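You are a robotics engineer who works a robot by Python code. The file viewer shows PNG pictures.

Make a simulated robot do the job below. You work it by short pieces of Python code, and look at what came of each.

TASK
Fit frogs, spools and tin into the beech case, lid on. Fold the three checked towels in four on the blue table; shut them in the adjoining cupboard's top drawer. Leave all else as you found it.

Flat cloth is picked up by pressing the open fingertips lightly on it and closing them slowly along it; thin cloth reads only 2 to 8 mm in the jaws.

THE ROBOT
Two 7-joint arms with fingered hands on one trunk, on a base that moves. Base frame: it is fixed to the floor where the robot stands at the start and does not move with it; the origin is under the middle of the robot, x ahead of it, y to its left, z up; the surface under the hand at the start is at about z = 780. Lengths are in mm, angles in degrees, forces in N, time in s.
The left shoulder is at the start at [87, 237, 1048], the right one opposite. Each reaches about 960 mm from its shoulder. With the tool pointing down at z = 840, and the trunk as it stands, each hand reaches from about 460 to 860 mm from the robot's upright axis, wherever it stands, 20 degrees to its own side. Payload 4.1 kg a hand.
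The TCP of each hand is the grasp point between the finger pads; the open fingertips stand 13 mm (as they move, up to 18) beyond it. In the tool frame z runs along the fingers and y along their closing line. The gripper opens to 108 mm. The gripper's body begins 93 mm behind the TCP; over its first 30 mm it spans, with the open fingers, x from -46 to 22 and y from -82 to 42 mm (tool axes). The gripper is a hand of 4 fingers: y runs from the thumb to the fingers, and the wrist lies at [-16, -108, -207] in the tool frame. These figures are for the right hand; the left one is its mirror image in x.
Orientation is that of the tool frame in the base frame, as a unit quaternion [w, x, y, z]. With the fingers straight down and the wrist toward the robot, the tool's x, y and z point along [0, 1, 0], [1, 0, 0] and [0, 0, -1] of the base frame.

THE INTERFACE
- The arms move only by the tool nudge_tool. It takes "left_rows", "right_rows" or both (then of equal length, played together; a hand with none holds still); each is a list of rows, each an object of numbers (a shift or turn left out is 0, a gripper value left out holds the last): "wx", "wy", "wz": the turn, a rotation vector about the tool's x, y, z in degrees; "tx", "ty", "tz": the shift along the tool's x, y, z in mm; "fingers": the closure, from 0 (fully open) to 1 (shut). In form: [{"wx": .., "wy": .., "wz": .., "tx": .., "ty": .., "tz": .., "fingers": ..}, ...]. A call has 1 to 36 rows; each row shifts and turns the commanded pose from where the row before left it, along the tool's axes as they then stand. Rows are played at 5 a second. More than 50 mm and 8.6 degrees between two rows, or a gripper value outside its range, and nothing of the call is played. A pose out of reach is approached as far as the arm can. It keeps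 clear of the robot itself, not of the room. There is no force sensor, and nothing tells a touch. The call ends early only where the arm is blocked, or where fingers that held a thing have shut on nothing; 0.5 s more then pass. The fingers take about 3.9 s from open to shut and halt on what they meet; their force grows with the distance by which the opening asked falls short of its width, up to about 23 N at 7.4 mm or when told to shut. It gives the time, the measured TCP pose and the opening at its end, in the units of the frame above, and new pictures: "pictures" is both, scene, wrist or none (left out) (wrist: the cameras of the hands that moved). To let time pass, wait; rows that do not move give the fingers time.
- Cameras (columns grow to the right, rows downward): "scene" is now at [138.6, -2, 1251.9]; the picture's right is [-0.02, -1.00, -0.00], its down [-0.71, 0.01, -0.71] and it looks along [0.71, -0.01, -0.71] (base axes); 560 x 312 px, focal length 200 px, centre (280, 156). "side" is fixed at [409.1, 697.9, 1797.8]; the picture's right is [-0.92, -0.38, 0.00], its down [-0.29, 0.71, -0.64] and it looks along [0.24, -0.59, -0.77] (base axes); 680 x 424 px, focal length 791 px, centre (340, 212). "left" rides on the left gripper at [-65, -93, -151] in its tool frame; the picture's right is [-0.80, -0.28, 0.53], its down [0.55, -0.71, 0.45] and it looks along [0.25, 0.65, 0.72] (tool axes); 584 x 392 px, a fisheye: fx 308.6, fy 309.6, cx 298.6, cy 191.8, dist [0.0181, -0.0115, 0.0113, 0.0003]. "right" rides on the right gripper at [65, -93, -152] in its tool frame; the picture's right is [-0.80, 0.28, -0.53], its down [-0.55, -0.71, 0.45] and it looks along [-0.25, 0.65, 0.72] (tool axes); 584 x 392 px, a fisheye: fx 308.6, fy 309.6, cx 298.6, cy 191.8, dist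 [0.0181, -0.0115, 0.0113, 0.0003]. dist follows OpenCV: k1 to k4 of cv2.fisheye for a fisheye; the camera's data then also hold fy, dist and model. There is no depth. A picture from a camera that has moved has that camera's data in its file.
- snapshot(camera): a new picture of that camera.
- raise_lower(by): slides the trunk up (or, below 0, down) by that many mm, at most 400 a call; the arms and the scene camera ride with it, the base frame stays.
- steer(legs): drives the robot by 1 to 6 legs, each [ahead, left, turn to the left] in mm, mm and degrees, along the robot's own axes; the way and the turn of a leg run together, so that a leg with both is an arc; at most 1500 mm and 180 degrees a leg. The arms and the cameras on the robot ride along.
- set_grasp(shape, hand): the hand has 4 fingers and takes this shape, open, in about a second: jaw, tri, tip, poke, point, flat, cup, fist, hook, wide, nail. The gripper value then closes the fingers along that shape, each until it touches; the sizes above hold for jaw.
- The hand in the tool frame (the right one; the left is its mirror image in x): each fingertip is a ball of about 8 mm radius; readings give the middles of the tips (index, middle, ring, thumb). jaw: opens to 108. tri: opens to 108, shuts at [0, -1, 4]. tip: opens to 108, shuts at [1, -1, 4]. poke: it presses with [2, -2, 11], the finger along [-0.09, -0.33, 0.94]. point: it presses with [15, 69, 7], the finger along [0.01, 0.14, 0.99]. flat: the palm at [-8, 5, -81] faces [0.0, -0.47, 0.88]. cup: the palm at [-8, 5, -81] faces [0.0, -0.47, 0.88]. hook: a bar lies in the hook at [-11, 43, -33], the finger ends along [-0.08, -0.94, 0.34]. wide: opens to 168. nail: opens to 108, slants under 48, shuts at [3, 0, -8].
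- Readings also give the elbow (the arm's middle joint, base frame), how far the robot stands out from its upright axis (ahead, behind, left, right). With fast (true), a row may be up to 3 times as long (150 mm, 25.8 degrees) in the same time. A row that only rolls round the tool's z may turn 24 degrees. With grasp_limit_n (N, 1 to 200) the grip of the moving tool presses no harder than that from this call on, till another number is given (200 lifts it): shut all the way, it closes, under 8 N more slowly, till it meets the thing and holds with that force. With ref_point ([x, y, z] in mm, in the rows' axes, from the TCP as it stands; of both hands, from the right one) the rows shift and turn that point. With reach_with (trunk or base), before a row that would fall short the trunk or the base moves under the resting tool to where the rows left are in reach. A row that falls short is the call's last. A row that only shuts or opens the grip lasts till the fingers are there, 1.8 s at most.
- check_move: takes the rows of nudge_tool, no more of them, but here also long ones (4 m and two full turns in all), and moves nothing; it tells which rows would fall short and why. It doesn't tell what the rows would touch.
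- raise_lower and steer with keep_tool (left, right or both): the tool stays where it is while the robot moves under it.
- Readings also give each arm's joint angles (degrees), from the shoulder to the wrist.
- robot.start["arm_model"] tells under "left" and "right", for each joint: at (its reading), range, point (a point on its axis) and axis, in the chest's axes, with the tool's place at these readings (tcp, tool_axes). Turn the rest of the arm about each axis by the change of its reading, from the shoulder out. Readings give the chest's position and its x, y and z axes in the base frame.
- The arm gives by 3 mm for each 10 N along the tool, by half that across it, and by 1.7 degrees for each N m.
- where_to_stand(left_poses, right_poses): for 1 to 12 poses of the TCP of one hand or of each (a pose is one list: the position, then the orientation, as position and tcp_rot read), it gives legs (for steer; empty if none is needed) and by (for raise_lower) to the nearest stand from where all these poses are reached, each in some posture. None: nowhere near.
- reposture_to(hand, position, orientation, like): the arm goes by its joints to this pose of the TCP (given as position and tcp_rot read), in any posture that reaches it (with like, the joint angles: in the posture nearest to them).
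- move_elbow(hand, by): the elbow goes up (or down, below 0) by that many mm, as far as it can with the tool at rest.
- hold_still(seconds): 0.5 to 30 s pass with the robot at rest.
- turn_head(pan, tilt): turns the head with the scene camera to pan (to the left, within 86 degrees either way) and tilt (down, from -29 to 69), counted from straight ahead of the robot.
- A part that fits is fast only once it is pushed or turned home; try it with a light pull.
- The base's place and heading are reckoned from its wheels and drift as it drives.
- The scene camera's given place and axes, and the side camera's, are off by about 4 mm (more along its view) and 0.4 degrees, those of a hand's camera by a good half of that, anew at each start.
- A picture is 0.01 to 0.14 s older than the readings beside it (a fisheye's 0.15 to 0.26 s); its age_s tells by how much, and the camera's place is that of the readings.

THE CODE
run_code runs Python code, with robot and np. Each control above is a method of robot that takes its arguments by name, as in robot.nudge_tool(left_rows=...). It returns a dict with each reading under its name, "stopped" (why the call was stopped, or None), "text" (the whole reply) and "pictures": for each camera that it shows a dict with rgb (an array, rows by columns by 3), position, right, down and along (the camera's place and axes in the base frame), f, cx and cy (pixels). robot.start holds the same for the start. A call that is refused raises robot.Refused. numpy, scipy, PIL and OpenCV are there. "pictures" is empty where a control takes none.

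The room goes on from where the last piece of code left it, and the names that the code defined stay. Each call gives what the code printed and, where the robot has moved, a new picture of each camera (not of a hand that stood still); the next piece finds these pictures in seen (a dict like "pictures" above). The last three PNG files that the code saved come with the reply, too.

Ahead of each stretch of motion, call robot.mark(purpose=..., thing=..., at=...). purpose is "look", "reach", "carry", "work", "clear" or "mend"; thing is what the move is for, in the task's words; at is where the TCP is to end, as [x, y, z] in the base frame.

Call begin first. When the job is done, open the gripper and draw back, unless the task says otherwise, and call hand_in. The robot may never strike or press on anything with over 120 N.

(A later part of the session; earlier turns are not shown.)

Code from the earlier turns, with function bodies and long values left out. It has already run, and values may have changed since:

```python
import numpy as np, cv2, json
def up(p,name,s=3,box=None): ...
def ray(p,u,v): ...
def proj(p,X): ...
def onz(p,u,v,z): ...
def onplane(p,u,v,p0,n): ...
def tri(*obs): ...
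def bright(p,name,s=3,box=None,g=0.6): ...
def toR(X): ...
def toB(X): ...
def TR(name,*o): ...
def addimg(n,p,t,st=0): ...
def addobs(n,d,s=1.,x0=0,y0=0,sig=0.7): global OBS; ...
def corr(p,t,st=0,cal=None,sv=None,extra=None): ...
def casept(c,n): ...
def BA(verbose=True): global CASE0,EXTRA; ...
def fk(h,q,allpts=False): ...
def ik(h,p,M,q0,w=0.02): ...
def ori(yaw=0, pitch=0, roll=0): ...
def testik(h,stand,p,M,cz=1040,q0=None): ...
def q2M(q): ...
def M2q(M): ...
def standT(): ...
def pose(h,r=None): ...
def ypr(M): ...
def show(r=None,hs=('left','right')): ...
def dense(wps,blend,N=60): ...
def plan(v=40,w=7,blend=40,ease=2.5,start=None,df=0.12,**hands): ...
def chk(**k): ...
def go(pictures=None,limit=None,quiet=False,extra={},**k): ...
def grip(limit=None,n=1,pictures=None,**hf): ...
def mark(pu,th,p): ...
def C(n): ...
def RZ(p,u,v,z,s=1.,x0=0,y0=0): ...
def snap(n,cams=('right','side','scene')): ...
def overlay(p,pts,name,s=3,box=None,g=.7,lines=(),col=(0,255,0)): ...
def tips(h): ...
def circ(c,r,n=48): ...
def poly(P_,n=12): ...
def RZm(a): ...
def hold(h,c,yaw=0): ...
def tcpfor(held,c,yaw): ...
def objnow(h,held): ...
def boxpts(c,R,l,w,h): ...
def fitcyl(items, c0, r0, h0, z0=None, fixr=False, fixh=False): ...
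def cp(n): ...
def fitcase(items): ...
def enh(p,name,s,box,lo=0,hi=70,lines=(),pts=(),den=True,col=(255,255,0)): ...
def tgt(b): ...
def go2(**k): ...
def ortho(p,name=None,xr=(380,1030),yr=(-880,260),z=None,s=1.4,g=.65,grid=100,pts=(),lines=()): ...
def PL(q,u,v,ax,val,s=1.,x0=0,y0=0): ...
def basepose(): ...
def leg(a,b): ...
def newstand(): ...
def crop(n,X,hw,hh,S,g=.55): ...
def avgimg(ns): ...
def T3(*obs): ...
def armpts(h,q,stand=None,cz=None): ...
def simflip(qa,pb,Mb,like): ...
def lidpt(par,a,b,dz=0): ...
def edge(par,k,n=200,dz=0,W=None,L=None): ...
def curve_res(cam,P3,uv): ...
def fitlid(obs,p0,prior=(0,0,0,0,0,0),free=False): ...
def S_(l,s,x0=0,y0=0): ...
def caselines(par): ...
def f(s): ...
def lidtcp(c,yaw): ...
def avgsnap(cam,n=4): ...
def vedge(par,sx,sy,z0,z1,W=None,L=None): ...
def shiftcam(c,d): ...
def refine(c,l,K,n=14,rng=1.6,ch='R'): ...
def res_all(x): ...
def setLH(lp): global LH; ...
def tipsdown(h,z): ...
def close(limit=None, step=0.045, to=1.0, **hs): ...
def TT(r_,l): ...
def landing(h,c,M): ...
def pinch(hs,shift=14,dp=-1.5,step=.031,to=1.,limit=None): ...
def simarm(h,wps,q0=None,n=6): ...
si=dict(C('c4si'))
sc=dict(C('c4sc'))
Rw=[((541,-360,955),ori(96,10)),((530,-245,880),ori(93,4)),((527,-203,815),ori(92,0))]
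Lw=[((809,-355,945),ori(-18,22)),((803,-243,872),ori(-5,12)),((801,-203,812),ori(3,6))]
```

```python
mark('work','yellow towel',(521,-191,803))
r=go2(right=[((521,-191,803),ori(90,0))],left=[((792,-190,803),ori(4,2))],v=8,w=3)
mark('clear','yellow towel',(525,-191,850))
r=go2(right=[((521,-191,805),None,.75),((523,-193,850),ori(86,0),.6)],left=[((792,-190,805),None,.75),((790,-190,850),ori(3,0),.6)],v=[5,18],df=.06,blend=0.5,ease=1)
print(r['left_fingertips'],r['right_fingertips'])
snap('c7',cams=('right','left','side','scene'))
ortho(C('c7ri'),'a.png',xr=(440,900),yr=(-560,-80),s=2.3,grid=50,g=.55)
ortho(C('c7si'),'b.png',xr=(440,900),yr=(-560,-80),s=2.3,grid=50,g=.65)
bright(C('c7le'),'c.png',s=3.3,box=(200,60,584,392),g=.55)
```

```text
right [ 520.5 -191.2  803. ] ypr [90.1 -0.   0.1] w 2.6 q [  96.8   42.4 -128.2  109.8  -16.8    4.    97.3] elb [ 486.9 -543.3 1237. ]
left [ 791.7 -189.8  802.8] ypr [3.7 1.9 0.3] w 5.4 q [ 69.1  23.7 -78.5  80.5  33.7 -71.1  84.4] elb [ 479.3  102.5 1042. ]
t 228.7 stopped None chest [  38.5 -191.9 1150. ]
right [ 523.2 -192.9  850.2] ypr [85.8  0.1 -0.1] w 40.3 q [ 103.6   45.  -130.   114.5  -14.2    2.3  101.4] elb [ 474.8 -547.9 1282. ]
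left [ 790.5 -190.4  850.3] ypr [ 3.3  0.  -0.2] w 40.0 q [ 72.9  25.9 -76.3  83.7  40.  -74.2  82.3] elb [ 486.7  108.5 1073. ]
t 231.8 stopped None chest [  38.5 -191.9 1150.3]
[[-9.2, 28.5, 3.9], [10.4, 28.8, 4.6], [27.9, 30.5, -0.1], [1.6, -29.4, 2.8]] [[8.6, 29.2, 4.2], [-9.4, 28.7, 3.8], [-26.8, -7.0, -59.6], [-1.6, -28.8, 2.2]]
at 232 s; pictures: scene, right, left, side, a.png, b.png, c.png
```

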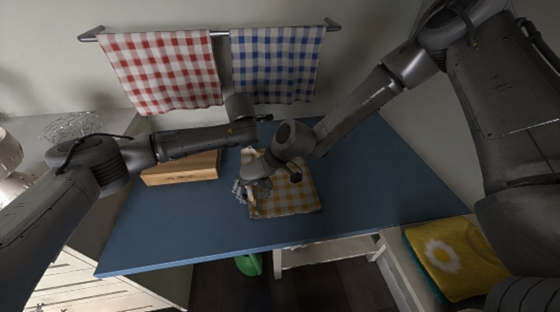

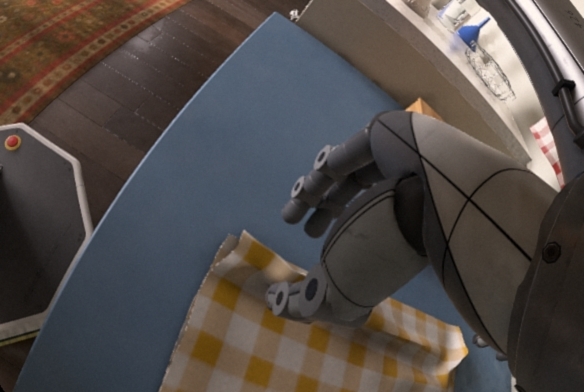

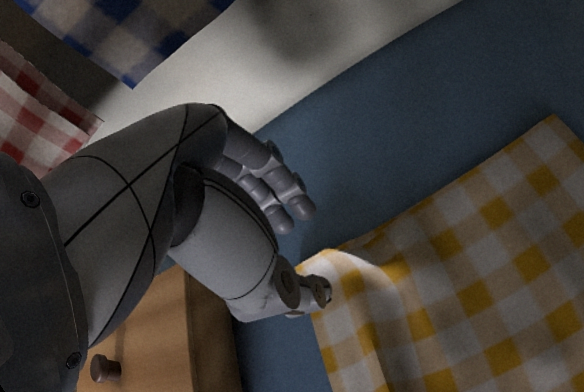

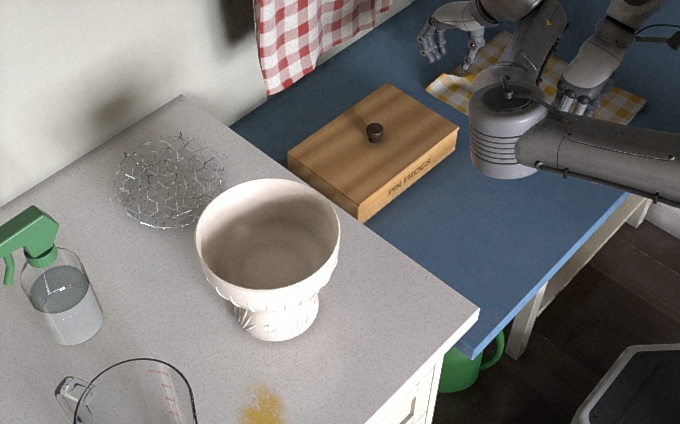

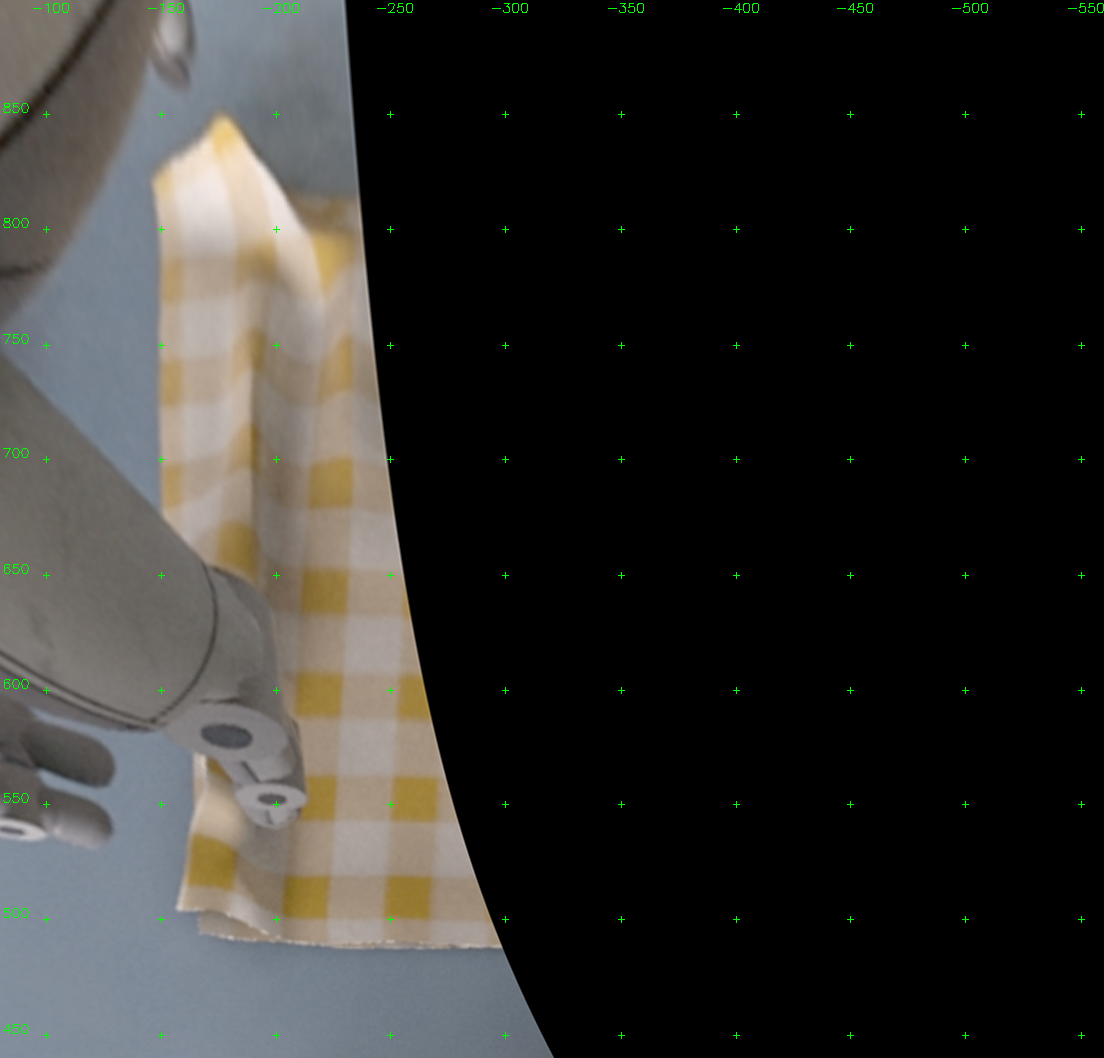

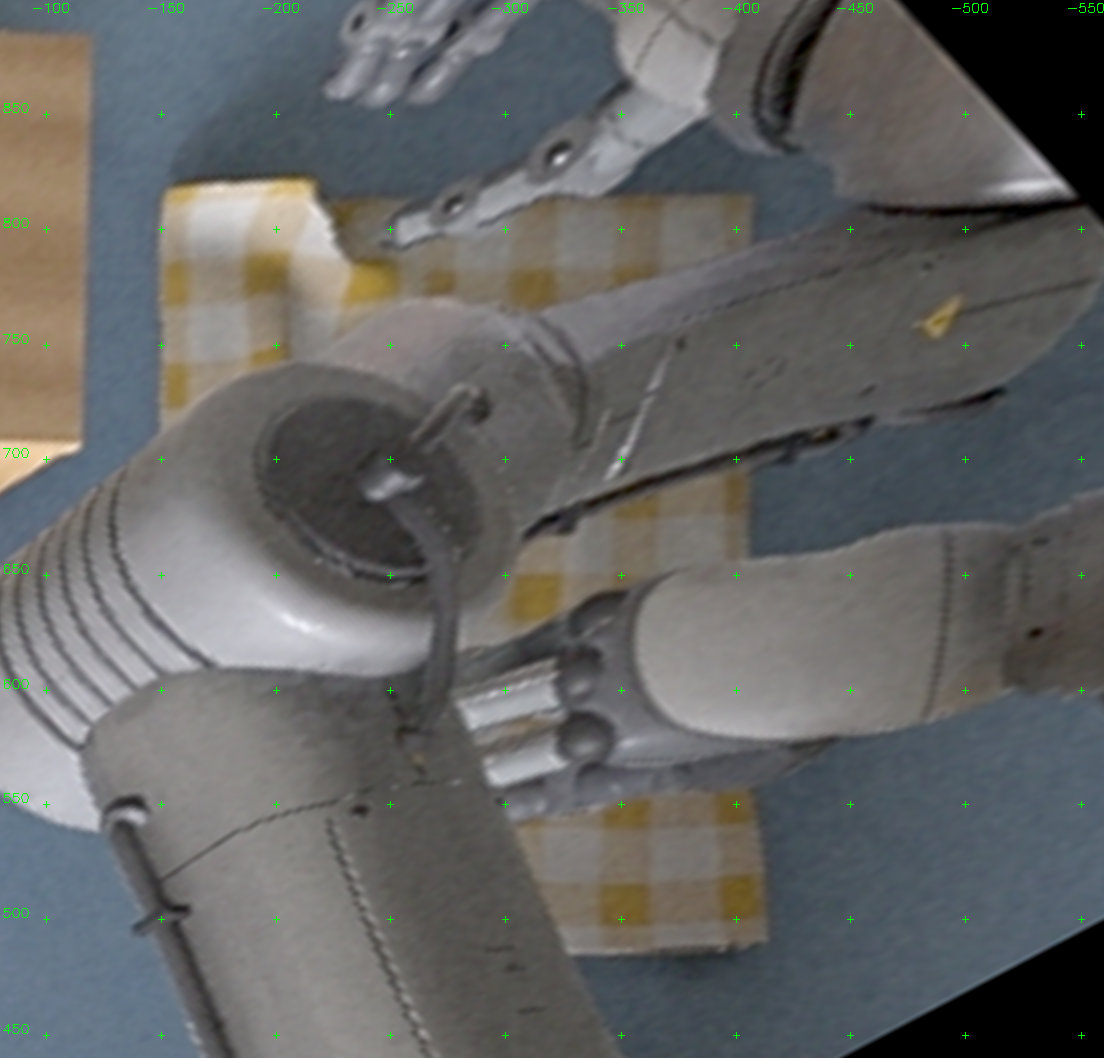

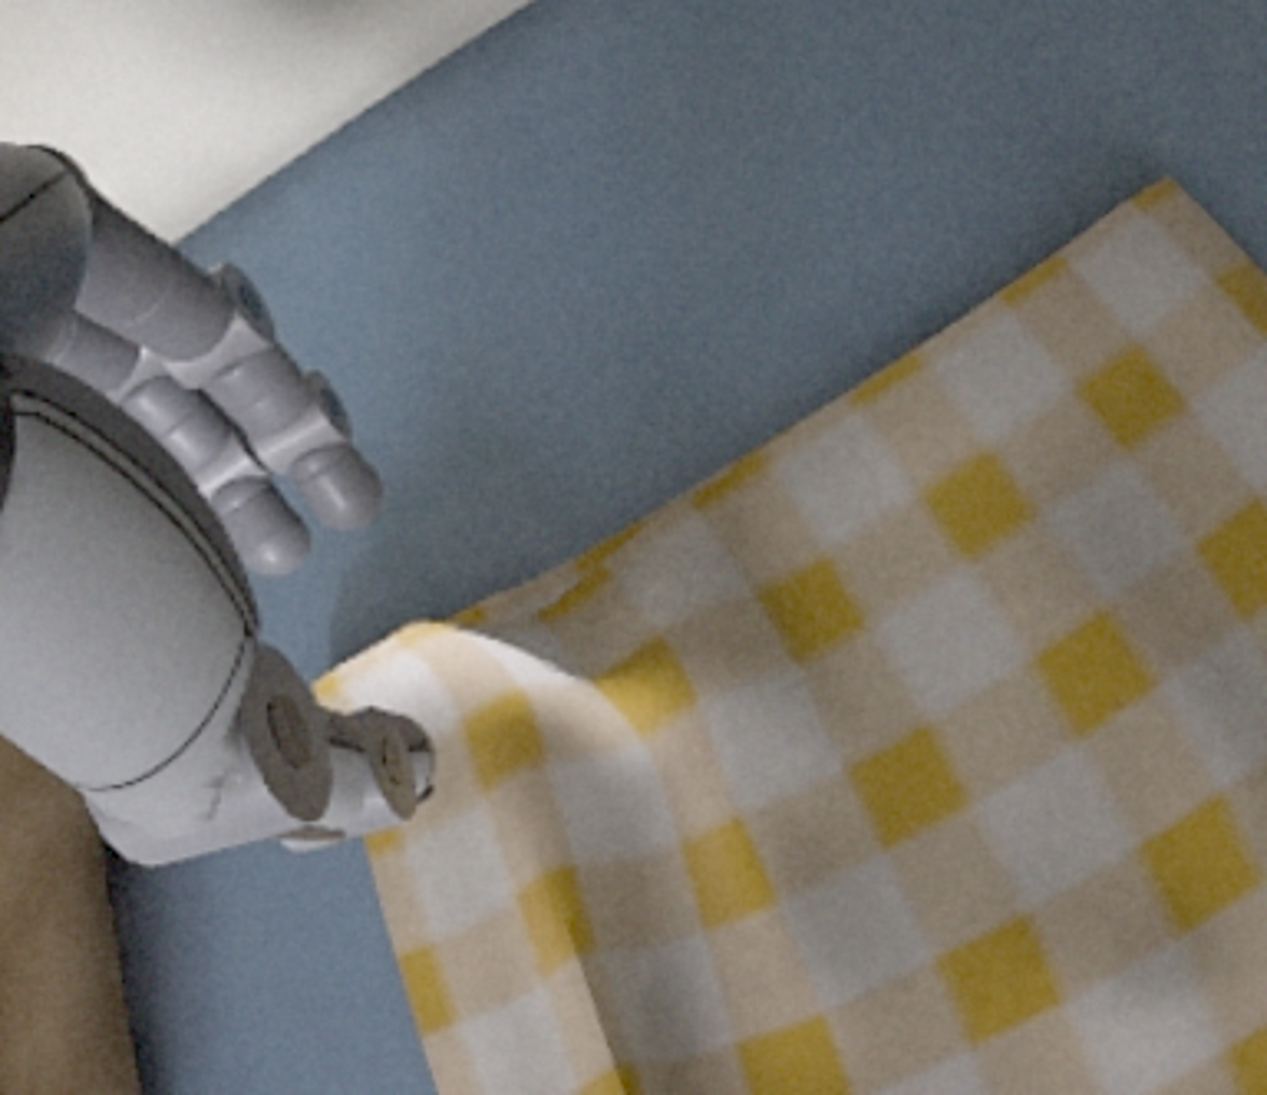

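```python
print('tent',T3(('c7le',425,622,3.3,200,60),('c7si',463.5,72,1,0,0)) if 0 else '')
le=C('c7le')
for uv in ((470,610),(640,522),(900,365),(1165,180),(545,617),(610,577)): print(uv,RZ(le,*uv,785,3.3,200,60).round())
Rw=[((640,-300,865),ori(45,2),.5),((774,-381,828),ori(5,1.6),.5)]
Lw=[((784,-191,848),ori(-1,1),.5),((776,-193,832),ori(-5,1.6),.5)]
simarm('right',[w[:2] for w in Rw],n=12)
mark('reach','yellow towel',(774,-381,795))
r=go2(right=Rw,left=Lw,v=35,w=7.5,blend=[60])
snap('c8',cams=('right','left','side','scene'))
overlay(C('c8ri'),landing('right',np.array([774,-381]),ori(5)),'a.png',s=3,box=(0,60,420,392),g=.55)
overlay(C('c8le'),landing('left',np.array([776,-193]),ori(-5)),'b.png',s=3.3,box=(200,60,584,392),g=.55)
```

```text
tent 
(470, 610) [ 819. -198.  785.]
(640, 522) [ 817. -245.  785.]
(900, 365) [ 817. -318.  785.]
(1165, 180) [ 819. -408.  785.]
(545, 617) [ 807. -215.  785.]
(610, 577) [ 808. -233.  785.]
right [ 640 -300  865] q [ 105.   55. -136.  112.   -2.  -12.  115.] e 0.0 el [ 443. -606. 1297.] wr [ 570. -393. 1068.]
right [ 774 -381  828] q [ 103.   44. -144.   95.   24.  -22.  128.] e 0.0 el [ 475. -549. 1279.] wr [ 662. -407. 1032.]
right [ 774.1 -381.5  828.1] ypr [5.  1.6 0.1] w 52.2 q [  96.2   50.7 -128.1   98.9   34.1  -32.   108.4] elb [ 464.3 -594.4 1245. ]
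left [ 775.2 -193.   831.4] ypr [-4.9  1.3 -0. ] w 51.8 q [ 70.5  28.2 -77.7  87.9  37.  -69.   78.2] elb [ 480.7  127.6 1060. ]
t 235.0 stopped None chest [  38.7 -192.3 1149.4]
at 235 s; pictures: scene, right, left, side, a.png, b.png
```

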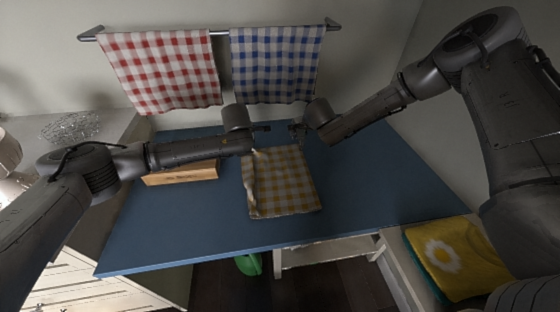

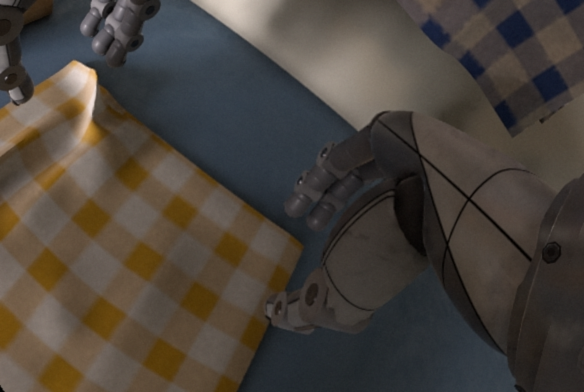

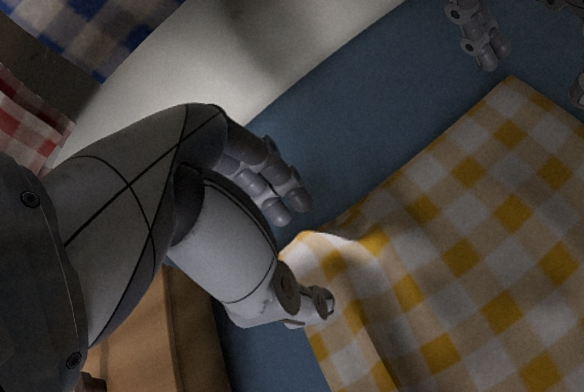

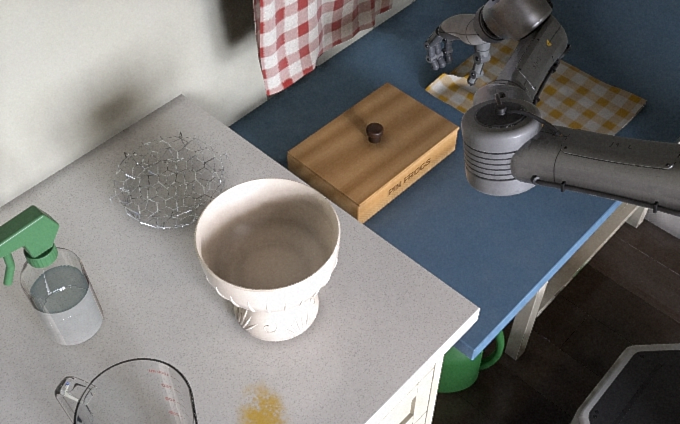

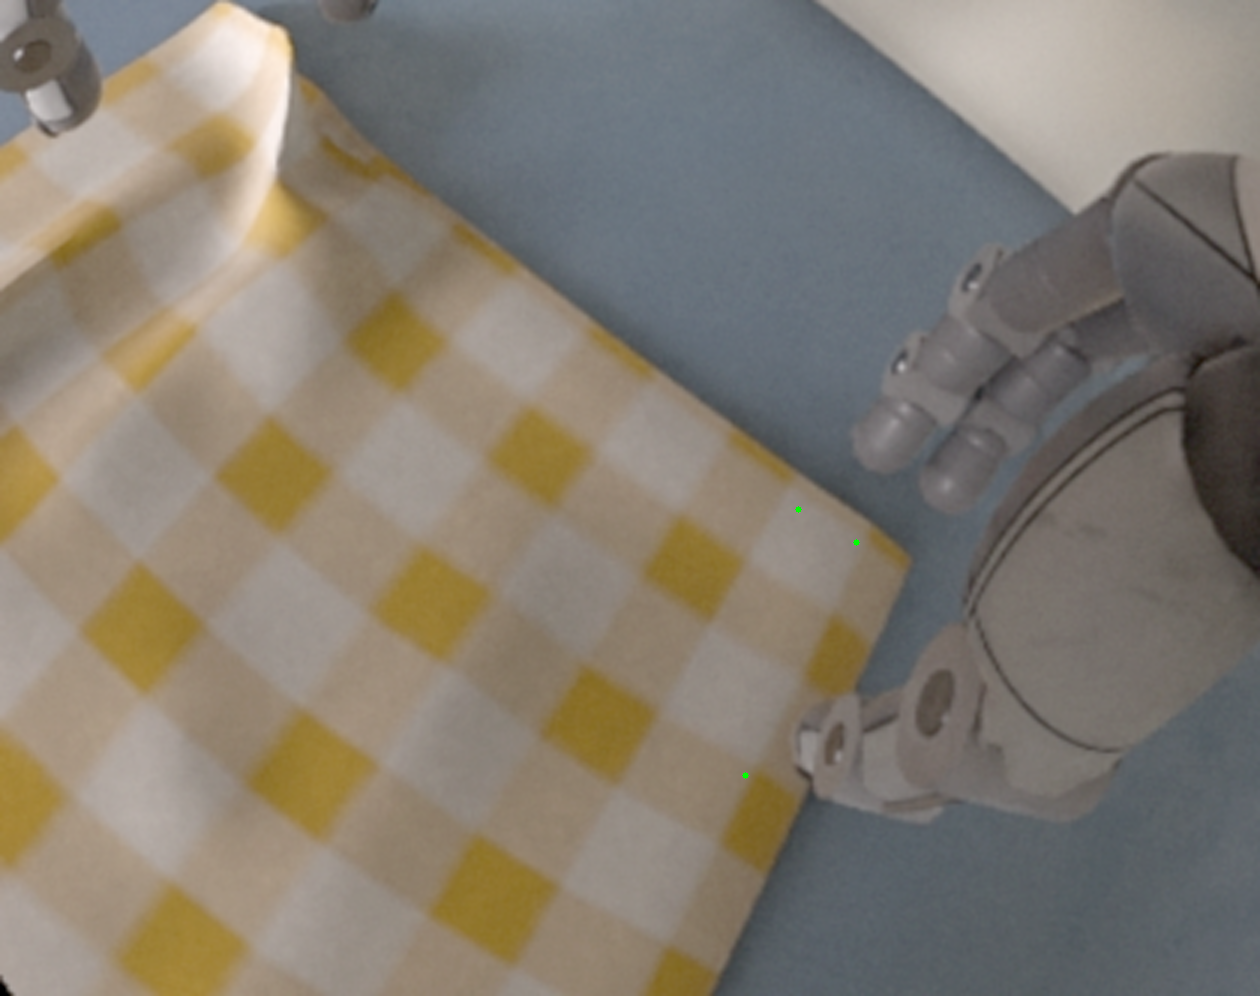

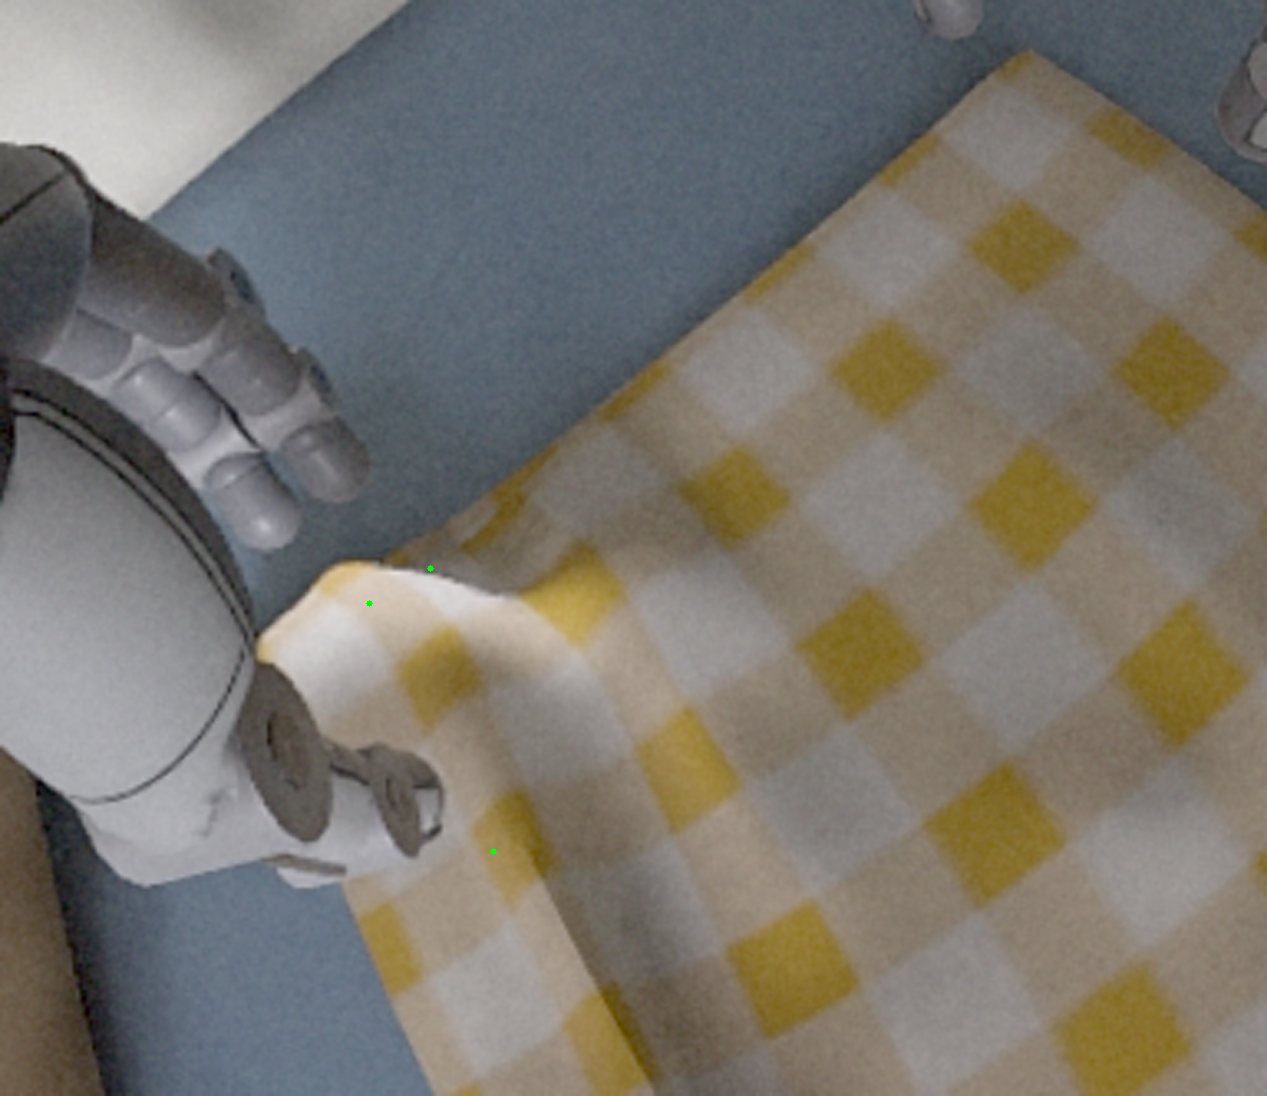

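```python
def TT(r_,l): return T3(('c8ri',)+r_+(3,0,60),('c8le',)+l+(3.3,200,60))
print('foldcorner',TT((908,560),(1030,52)),'apex',TT((283,30),(348,563)),'B',TT((222,3),(255,655)))
print('y',TT((692,567),(1023,247)),TT((540,457),(885,370)),TT((395,340),(737,493)),TT((597,722),(1170,372)))
print('bottomedge',RZ(C('c8ri'),312,88,784,3,0,60),RZ(C('c8ri'),400,175,784,3,0,60),RZ(C('c8le'),395,557,784,3.3,200,60))
```

```text
foldcorner (array([ 805.5, -396.9,  798.3]), [0.8, 0.8]) apex (array([ 795.4, -199.1,  822.1]), [0.3, 0.3]) B (array([ 806.9, -161.3,  799.8]), [0.4, 0.4])
y (array([ 768.8, -351.2,  798.1]), [0.8, 0.8]) (array([ 769.5, -310.2,  795.5]), [0.9, 0.9]) (array([ 766.8, -269.6,  800.3]), [0.7, 0.7]) (array([ 726.9, -350.8,  798.9]), [0.8, 0.8])
bottomedge [ 816.4 -192.   784. ] [ 813.  -231.3  784. ] [ 817.9 -198.4  784. ]
at 235 s; pictures: none, as the robot has not moved
```

```python
mark('reach','yellow towel',(767,-376,794))
r=go2(right=[((767.5,-376,808),ori(4,1.6)),((767,-376,789.5),ori(4,1.6))],left=[((776,-193,810),ori(-4,1.6)),((775,-193,790.5),ori(-4,1.6))],v=[14,7],blend=3)
print(r['left_fingertips'],r['right_fingertips'])
snap('c9',cams=('right','left'))
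mark('work','yellow towel',(755,-376,794))
pinch(['left','right'],shift=12,dp=1.7)
snap('d1',cams=('right','left','side'))
bright(C('d1ri'),'a.png',s=3,box=(0,60,420,392),g=.55)
bright(C('d1le'),'b.png',s=3.3,box=(200,60,584,392),g=.55)
bright(C('d1si'),'c.png',s=7,box=(410,0,590,130),g=.65)
```

```text
right [ 767.  -375.8  794.1] ypr [ 4.2  1.4 -0. ] w 53.8 q [  89.4   49.7 -122.8   97.2   31.9  -35.6  107.4] elb [ 468.3 -599.4 1206. ]
left [ 775.  -192.7  794.6] ypr [-4.1  1.6  0.1] w 53.1 q [ 67.5  26.  -78.9  84.2  33.4 -66.7  79.3] elb [ 474.   119.7 1037. ]
t 236.9 stopped None chest [  36.6 -192.1 1150.5]
[[-8.9, 33.7, 3.4], [9.4, 35.4, 3.7], [28.4, 36.1, 0.1], [3.9, -34.8, 3.0]] [[9.2, 34.2, 4.2], [-9.1, 35.1, 3.9], [-26.8, -7.0, -59.6], [-3.4, -35.4, 3.3]]
left w 11.5 [[-8.2, 13.8, 3.6], [10.0, 13.5, 2.8], [27.8, 10.0, 0.8], [-1.4, -3.1, -1.5]] [ 763.5 -192.4  793.2] [-4.4  3.6  0.1] None 240.8
right w 9.6 [[9.2, 13.9, 4.3], [-8.8, 9.8, 3.6], [-27.2, -3.8, -71.5], [2.1, -3.8, 0.2]] [ 755.8 -376.   793.4] [4.2 3.7 0.1] None 240.8
at 241 s; pictures: scene, right, left, side, a.png, b.png, c.png
```

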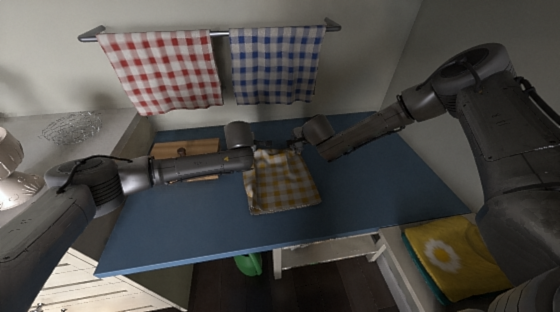

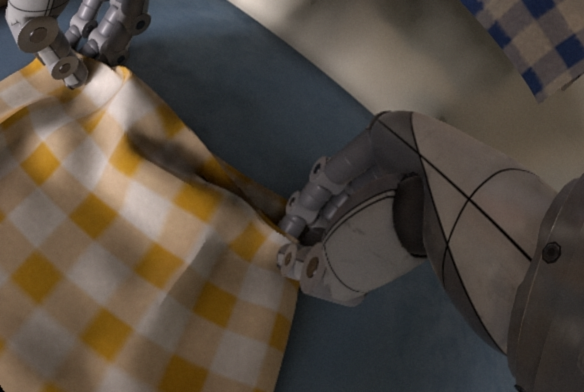

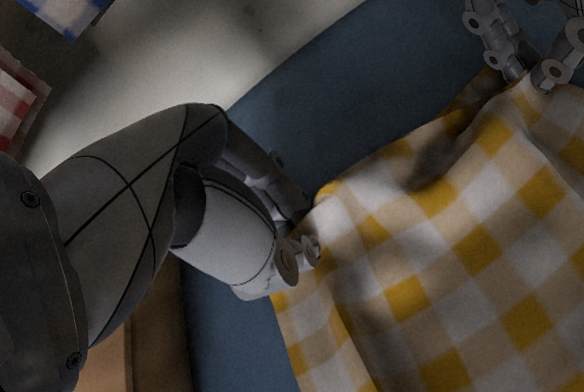

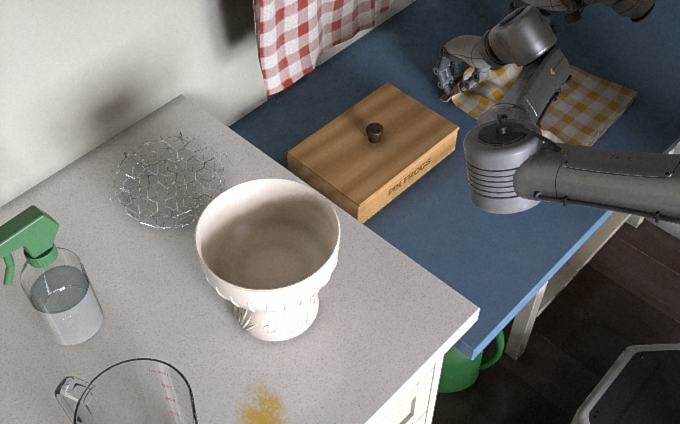

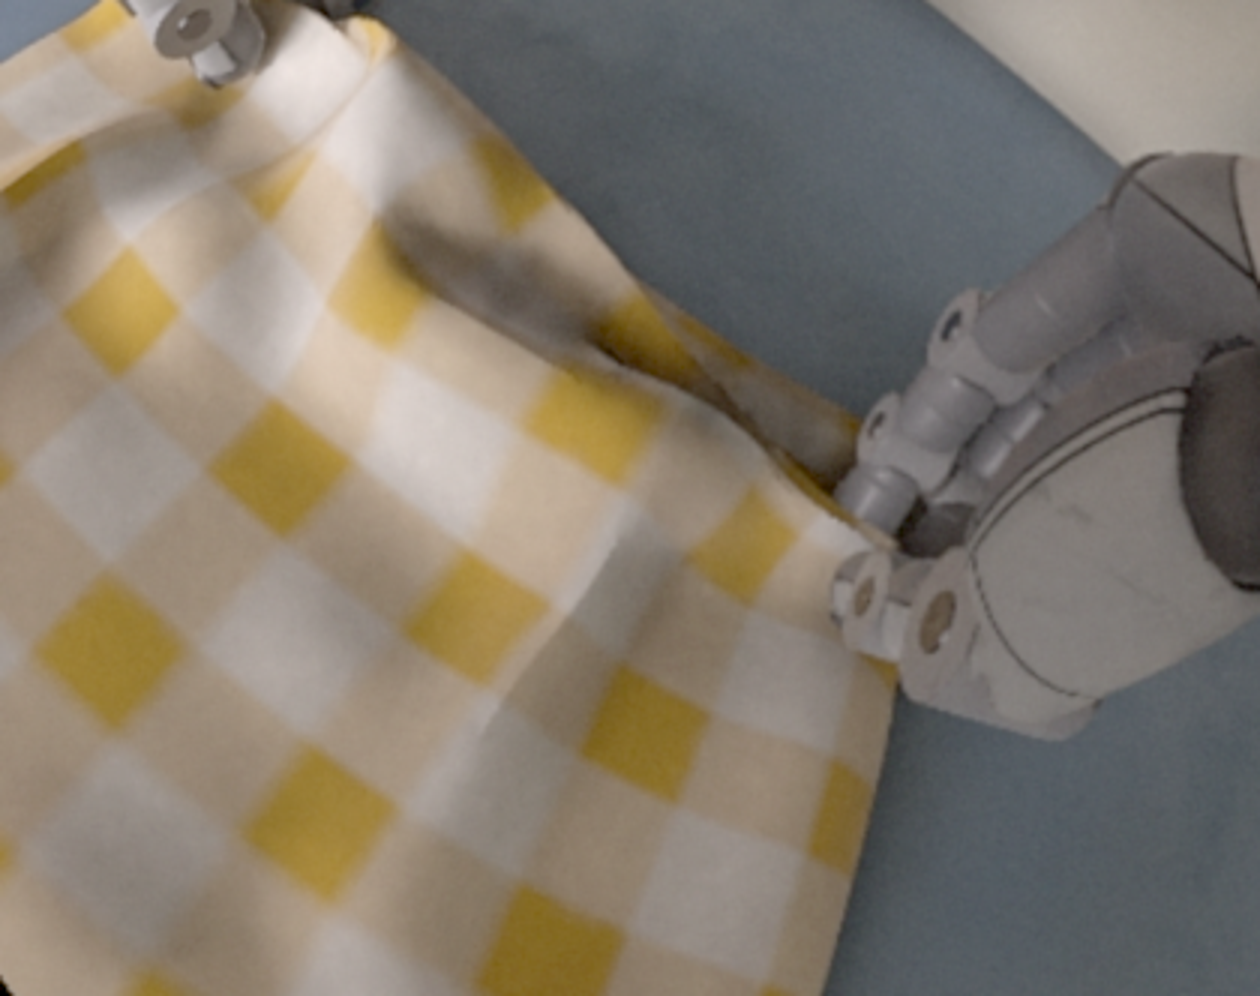

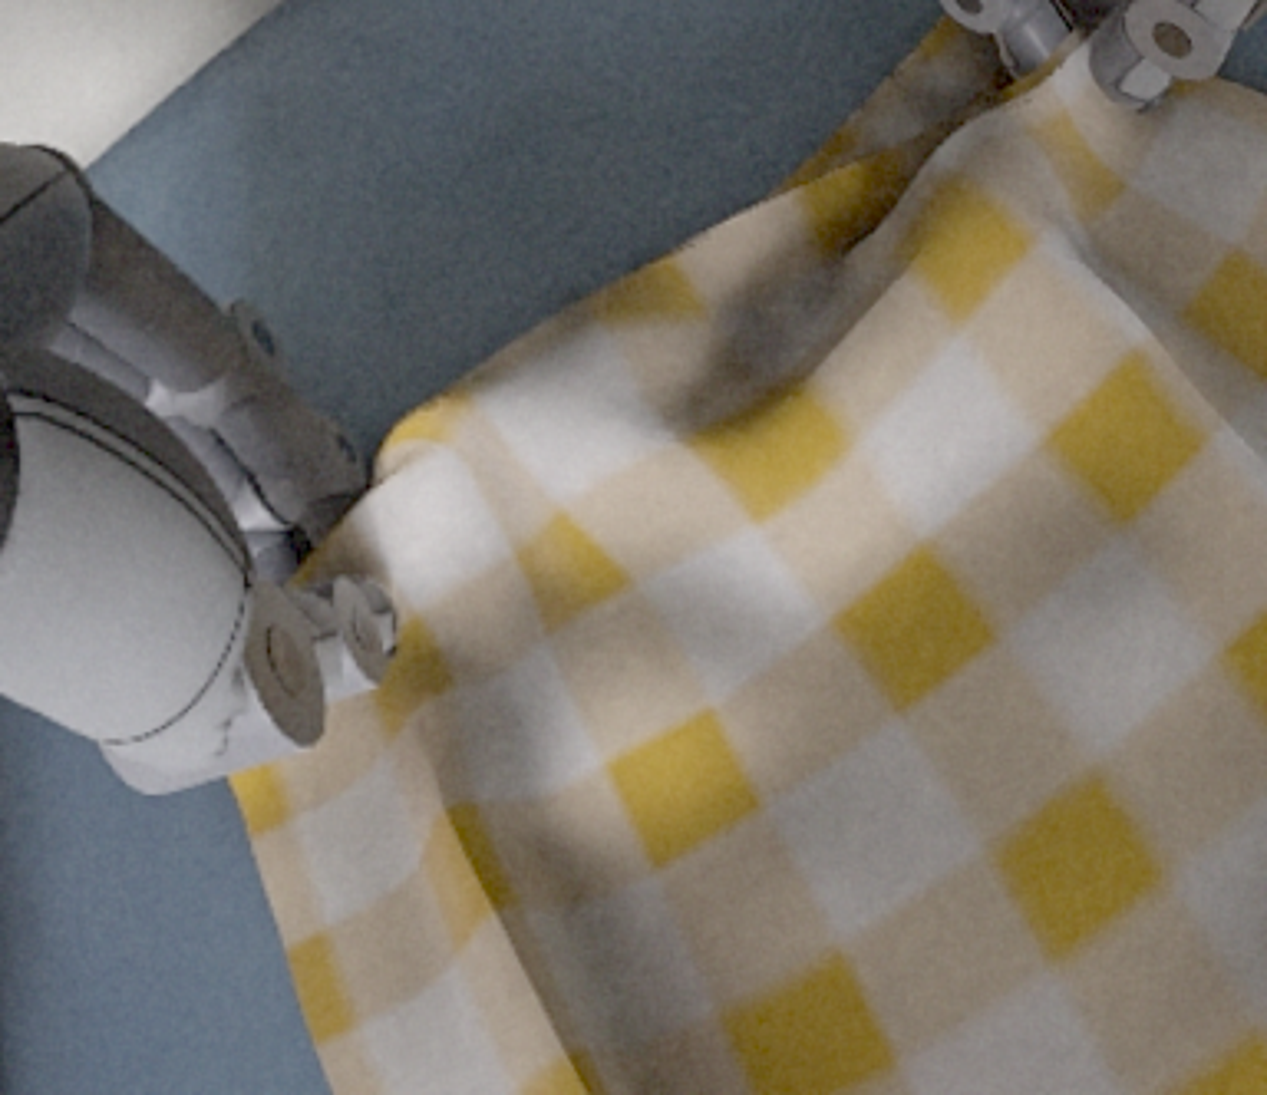

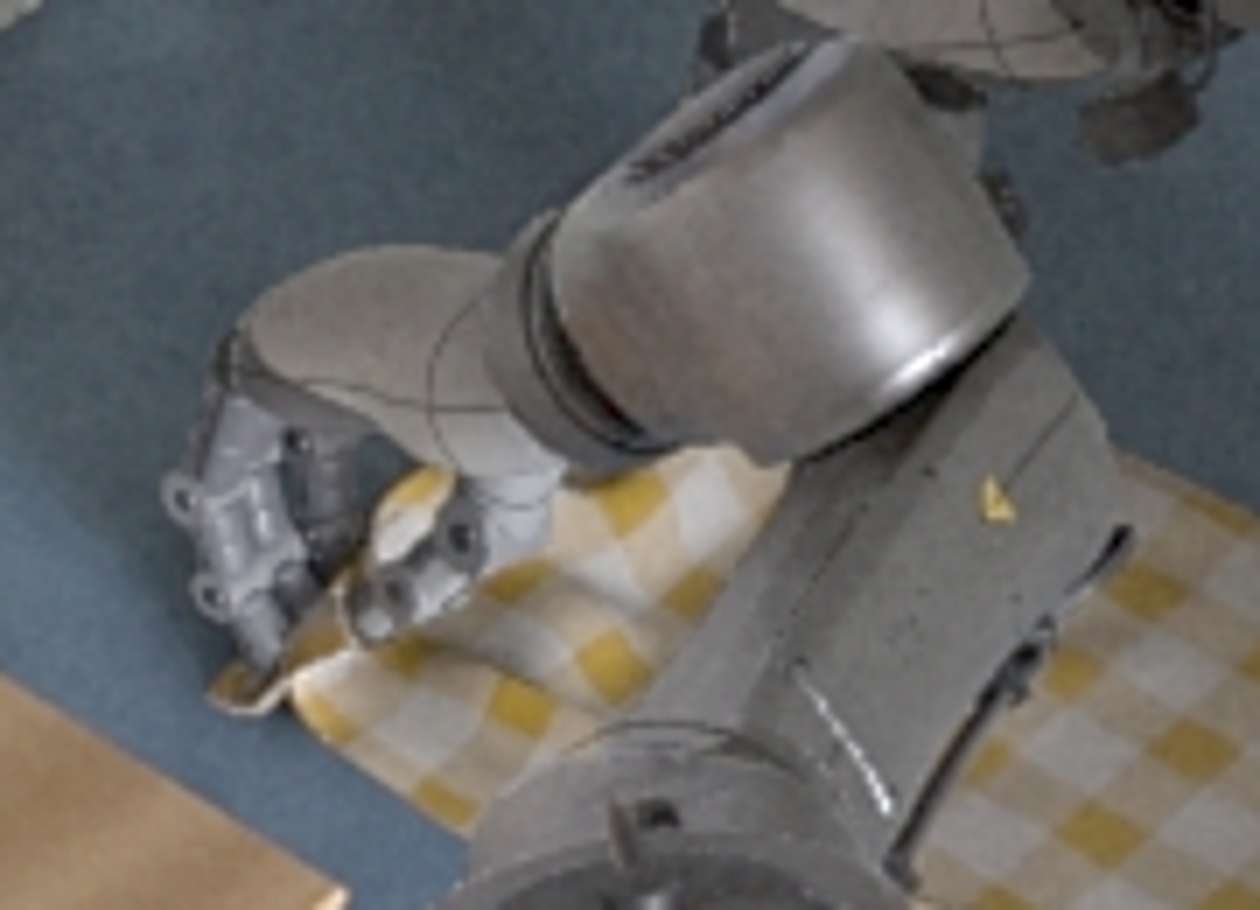

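```python
mark('work','yellow towel',(690,-380,905))
r=go2(right=[((748,-378,835),ori(4,3)),((690,-381,905),ori(5,5))],left=[((752,-190,835),ori(-4,3)),((690,-187,905),ori(-5,5))],v=[14,22],blend=25)
print(r['left_fingertips'],r['right_fingertips'])
snap('d2',cams=('right','left','side','scene'))
bright(C('d2ri'),'a.png',s=3,box=(0,0,420,392),g=.55)
bright(C('d2si'),'b.png',s=5,box=(410,0,670,170),g=.65)
ortho(C('d2sc'),'c.png',xr=(440,900),yr=(-500,-80),s=2.3,grid=50,g=.55)
```

```text
right [ 689.  -380.5  901.4] ypr [4.7 4.8 0.1] w 5.1 q [ 100.7   63.1 -124.   121.6   29.3  -46.4  110.1] elb [ 415.4 -652.1 1285. ]
left [ 690.3 -188.6  903.2] ypr [-4.8  4.8 -0.2] w 10.9 q [ 71.1  35.5 -75.1 111.8  34.3 -83.7  87.5] elb [ 473.2  170.6 1083. ]
t 243.3 stopped None chest [  38.2 -192.5 1150.5]
[[-8.2, 13.8, 3.6], [8.9, 12.4, 4.0], [27.7, 8.2, 0.6], [-2.1, -3.0, -0.4]] [[10.0, 13.3, 5.2], [-10.1, 10.4, 2.7], [-27.2, -3.8, -71.5], [1.7, -3.7, 1.5]]
at 243 s; pictures: scene, right, left, side, a.png, b.png, c.png
```

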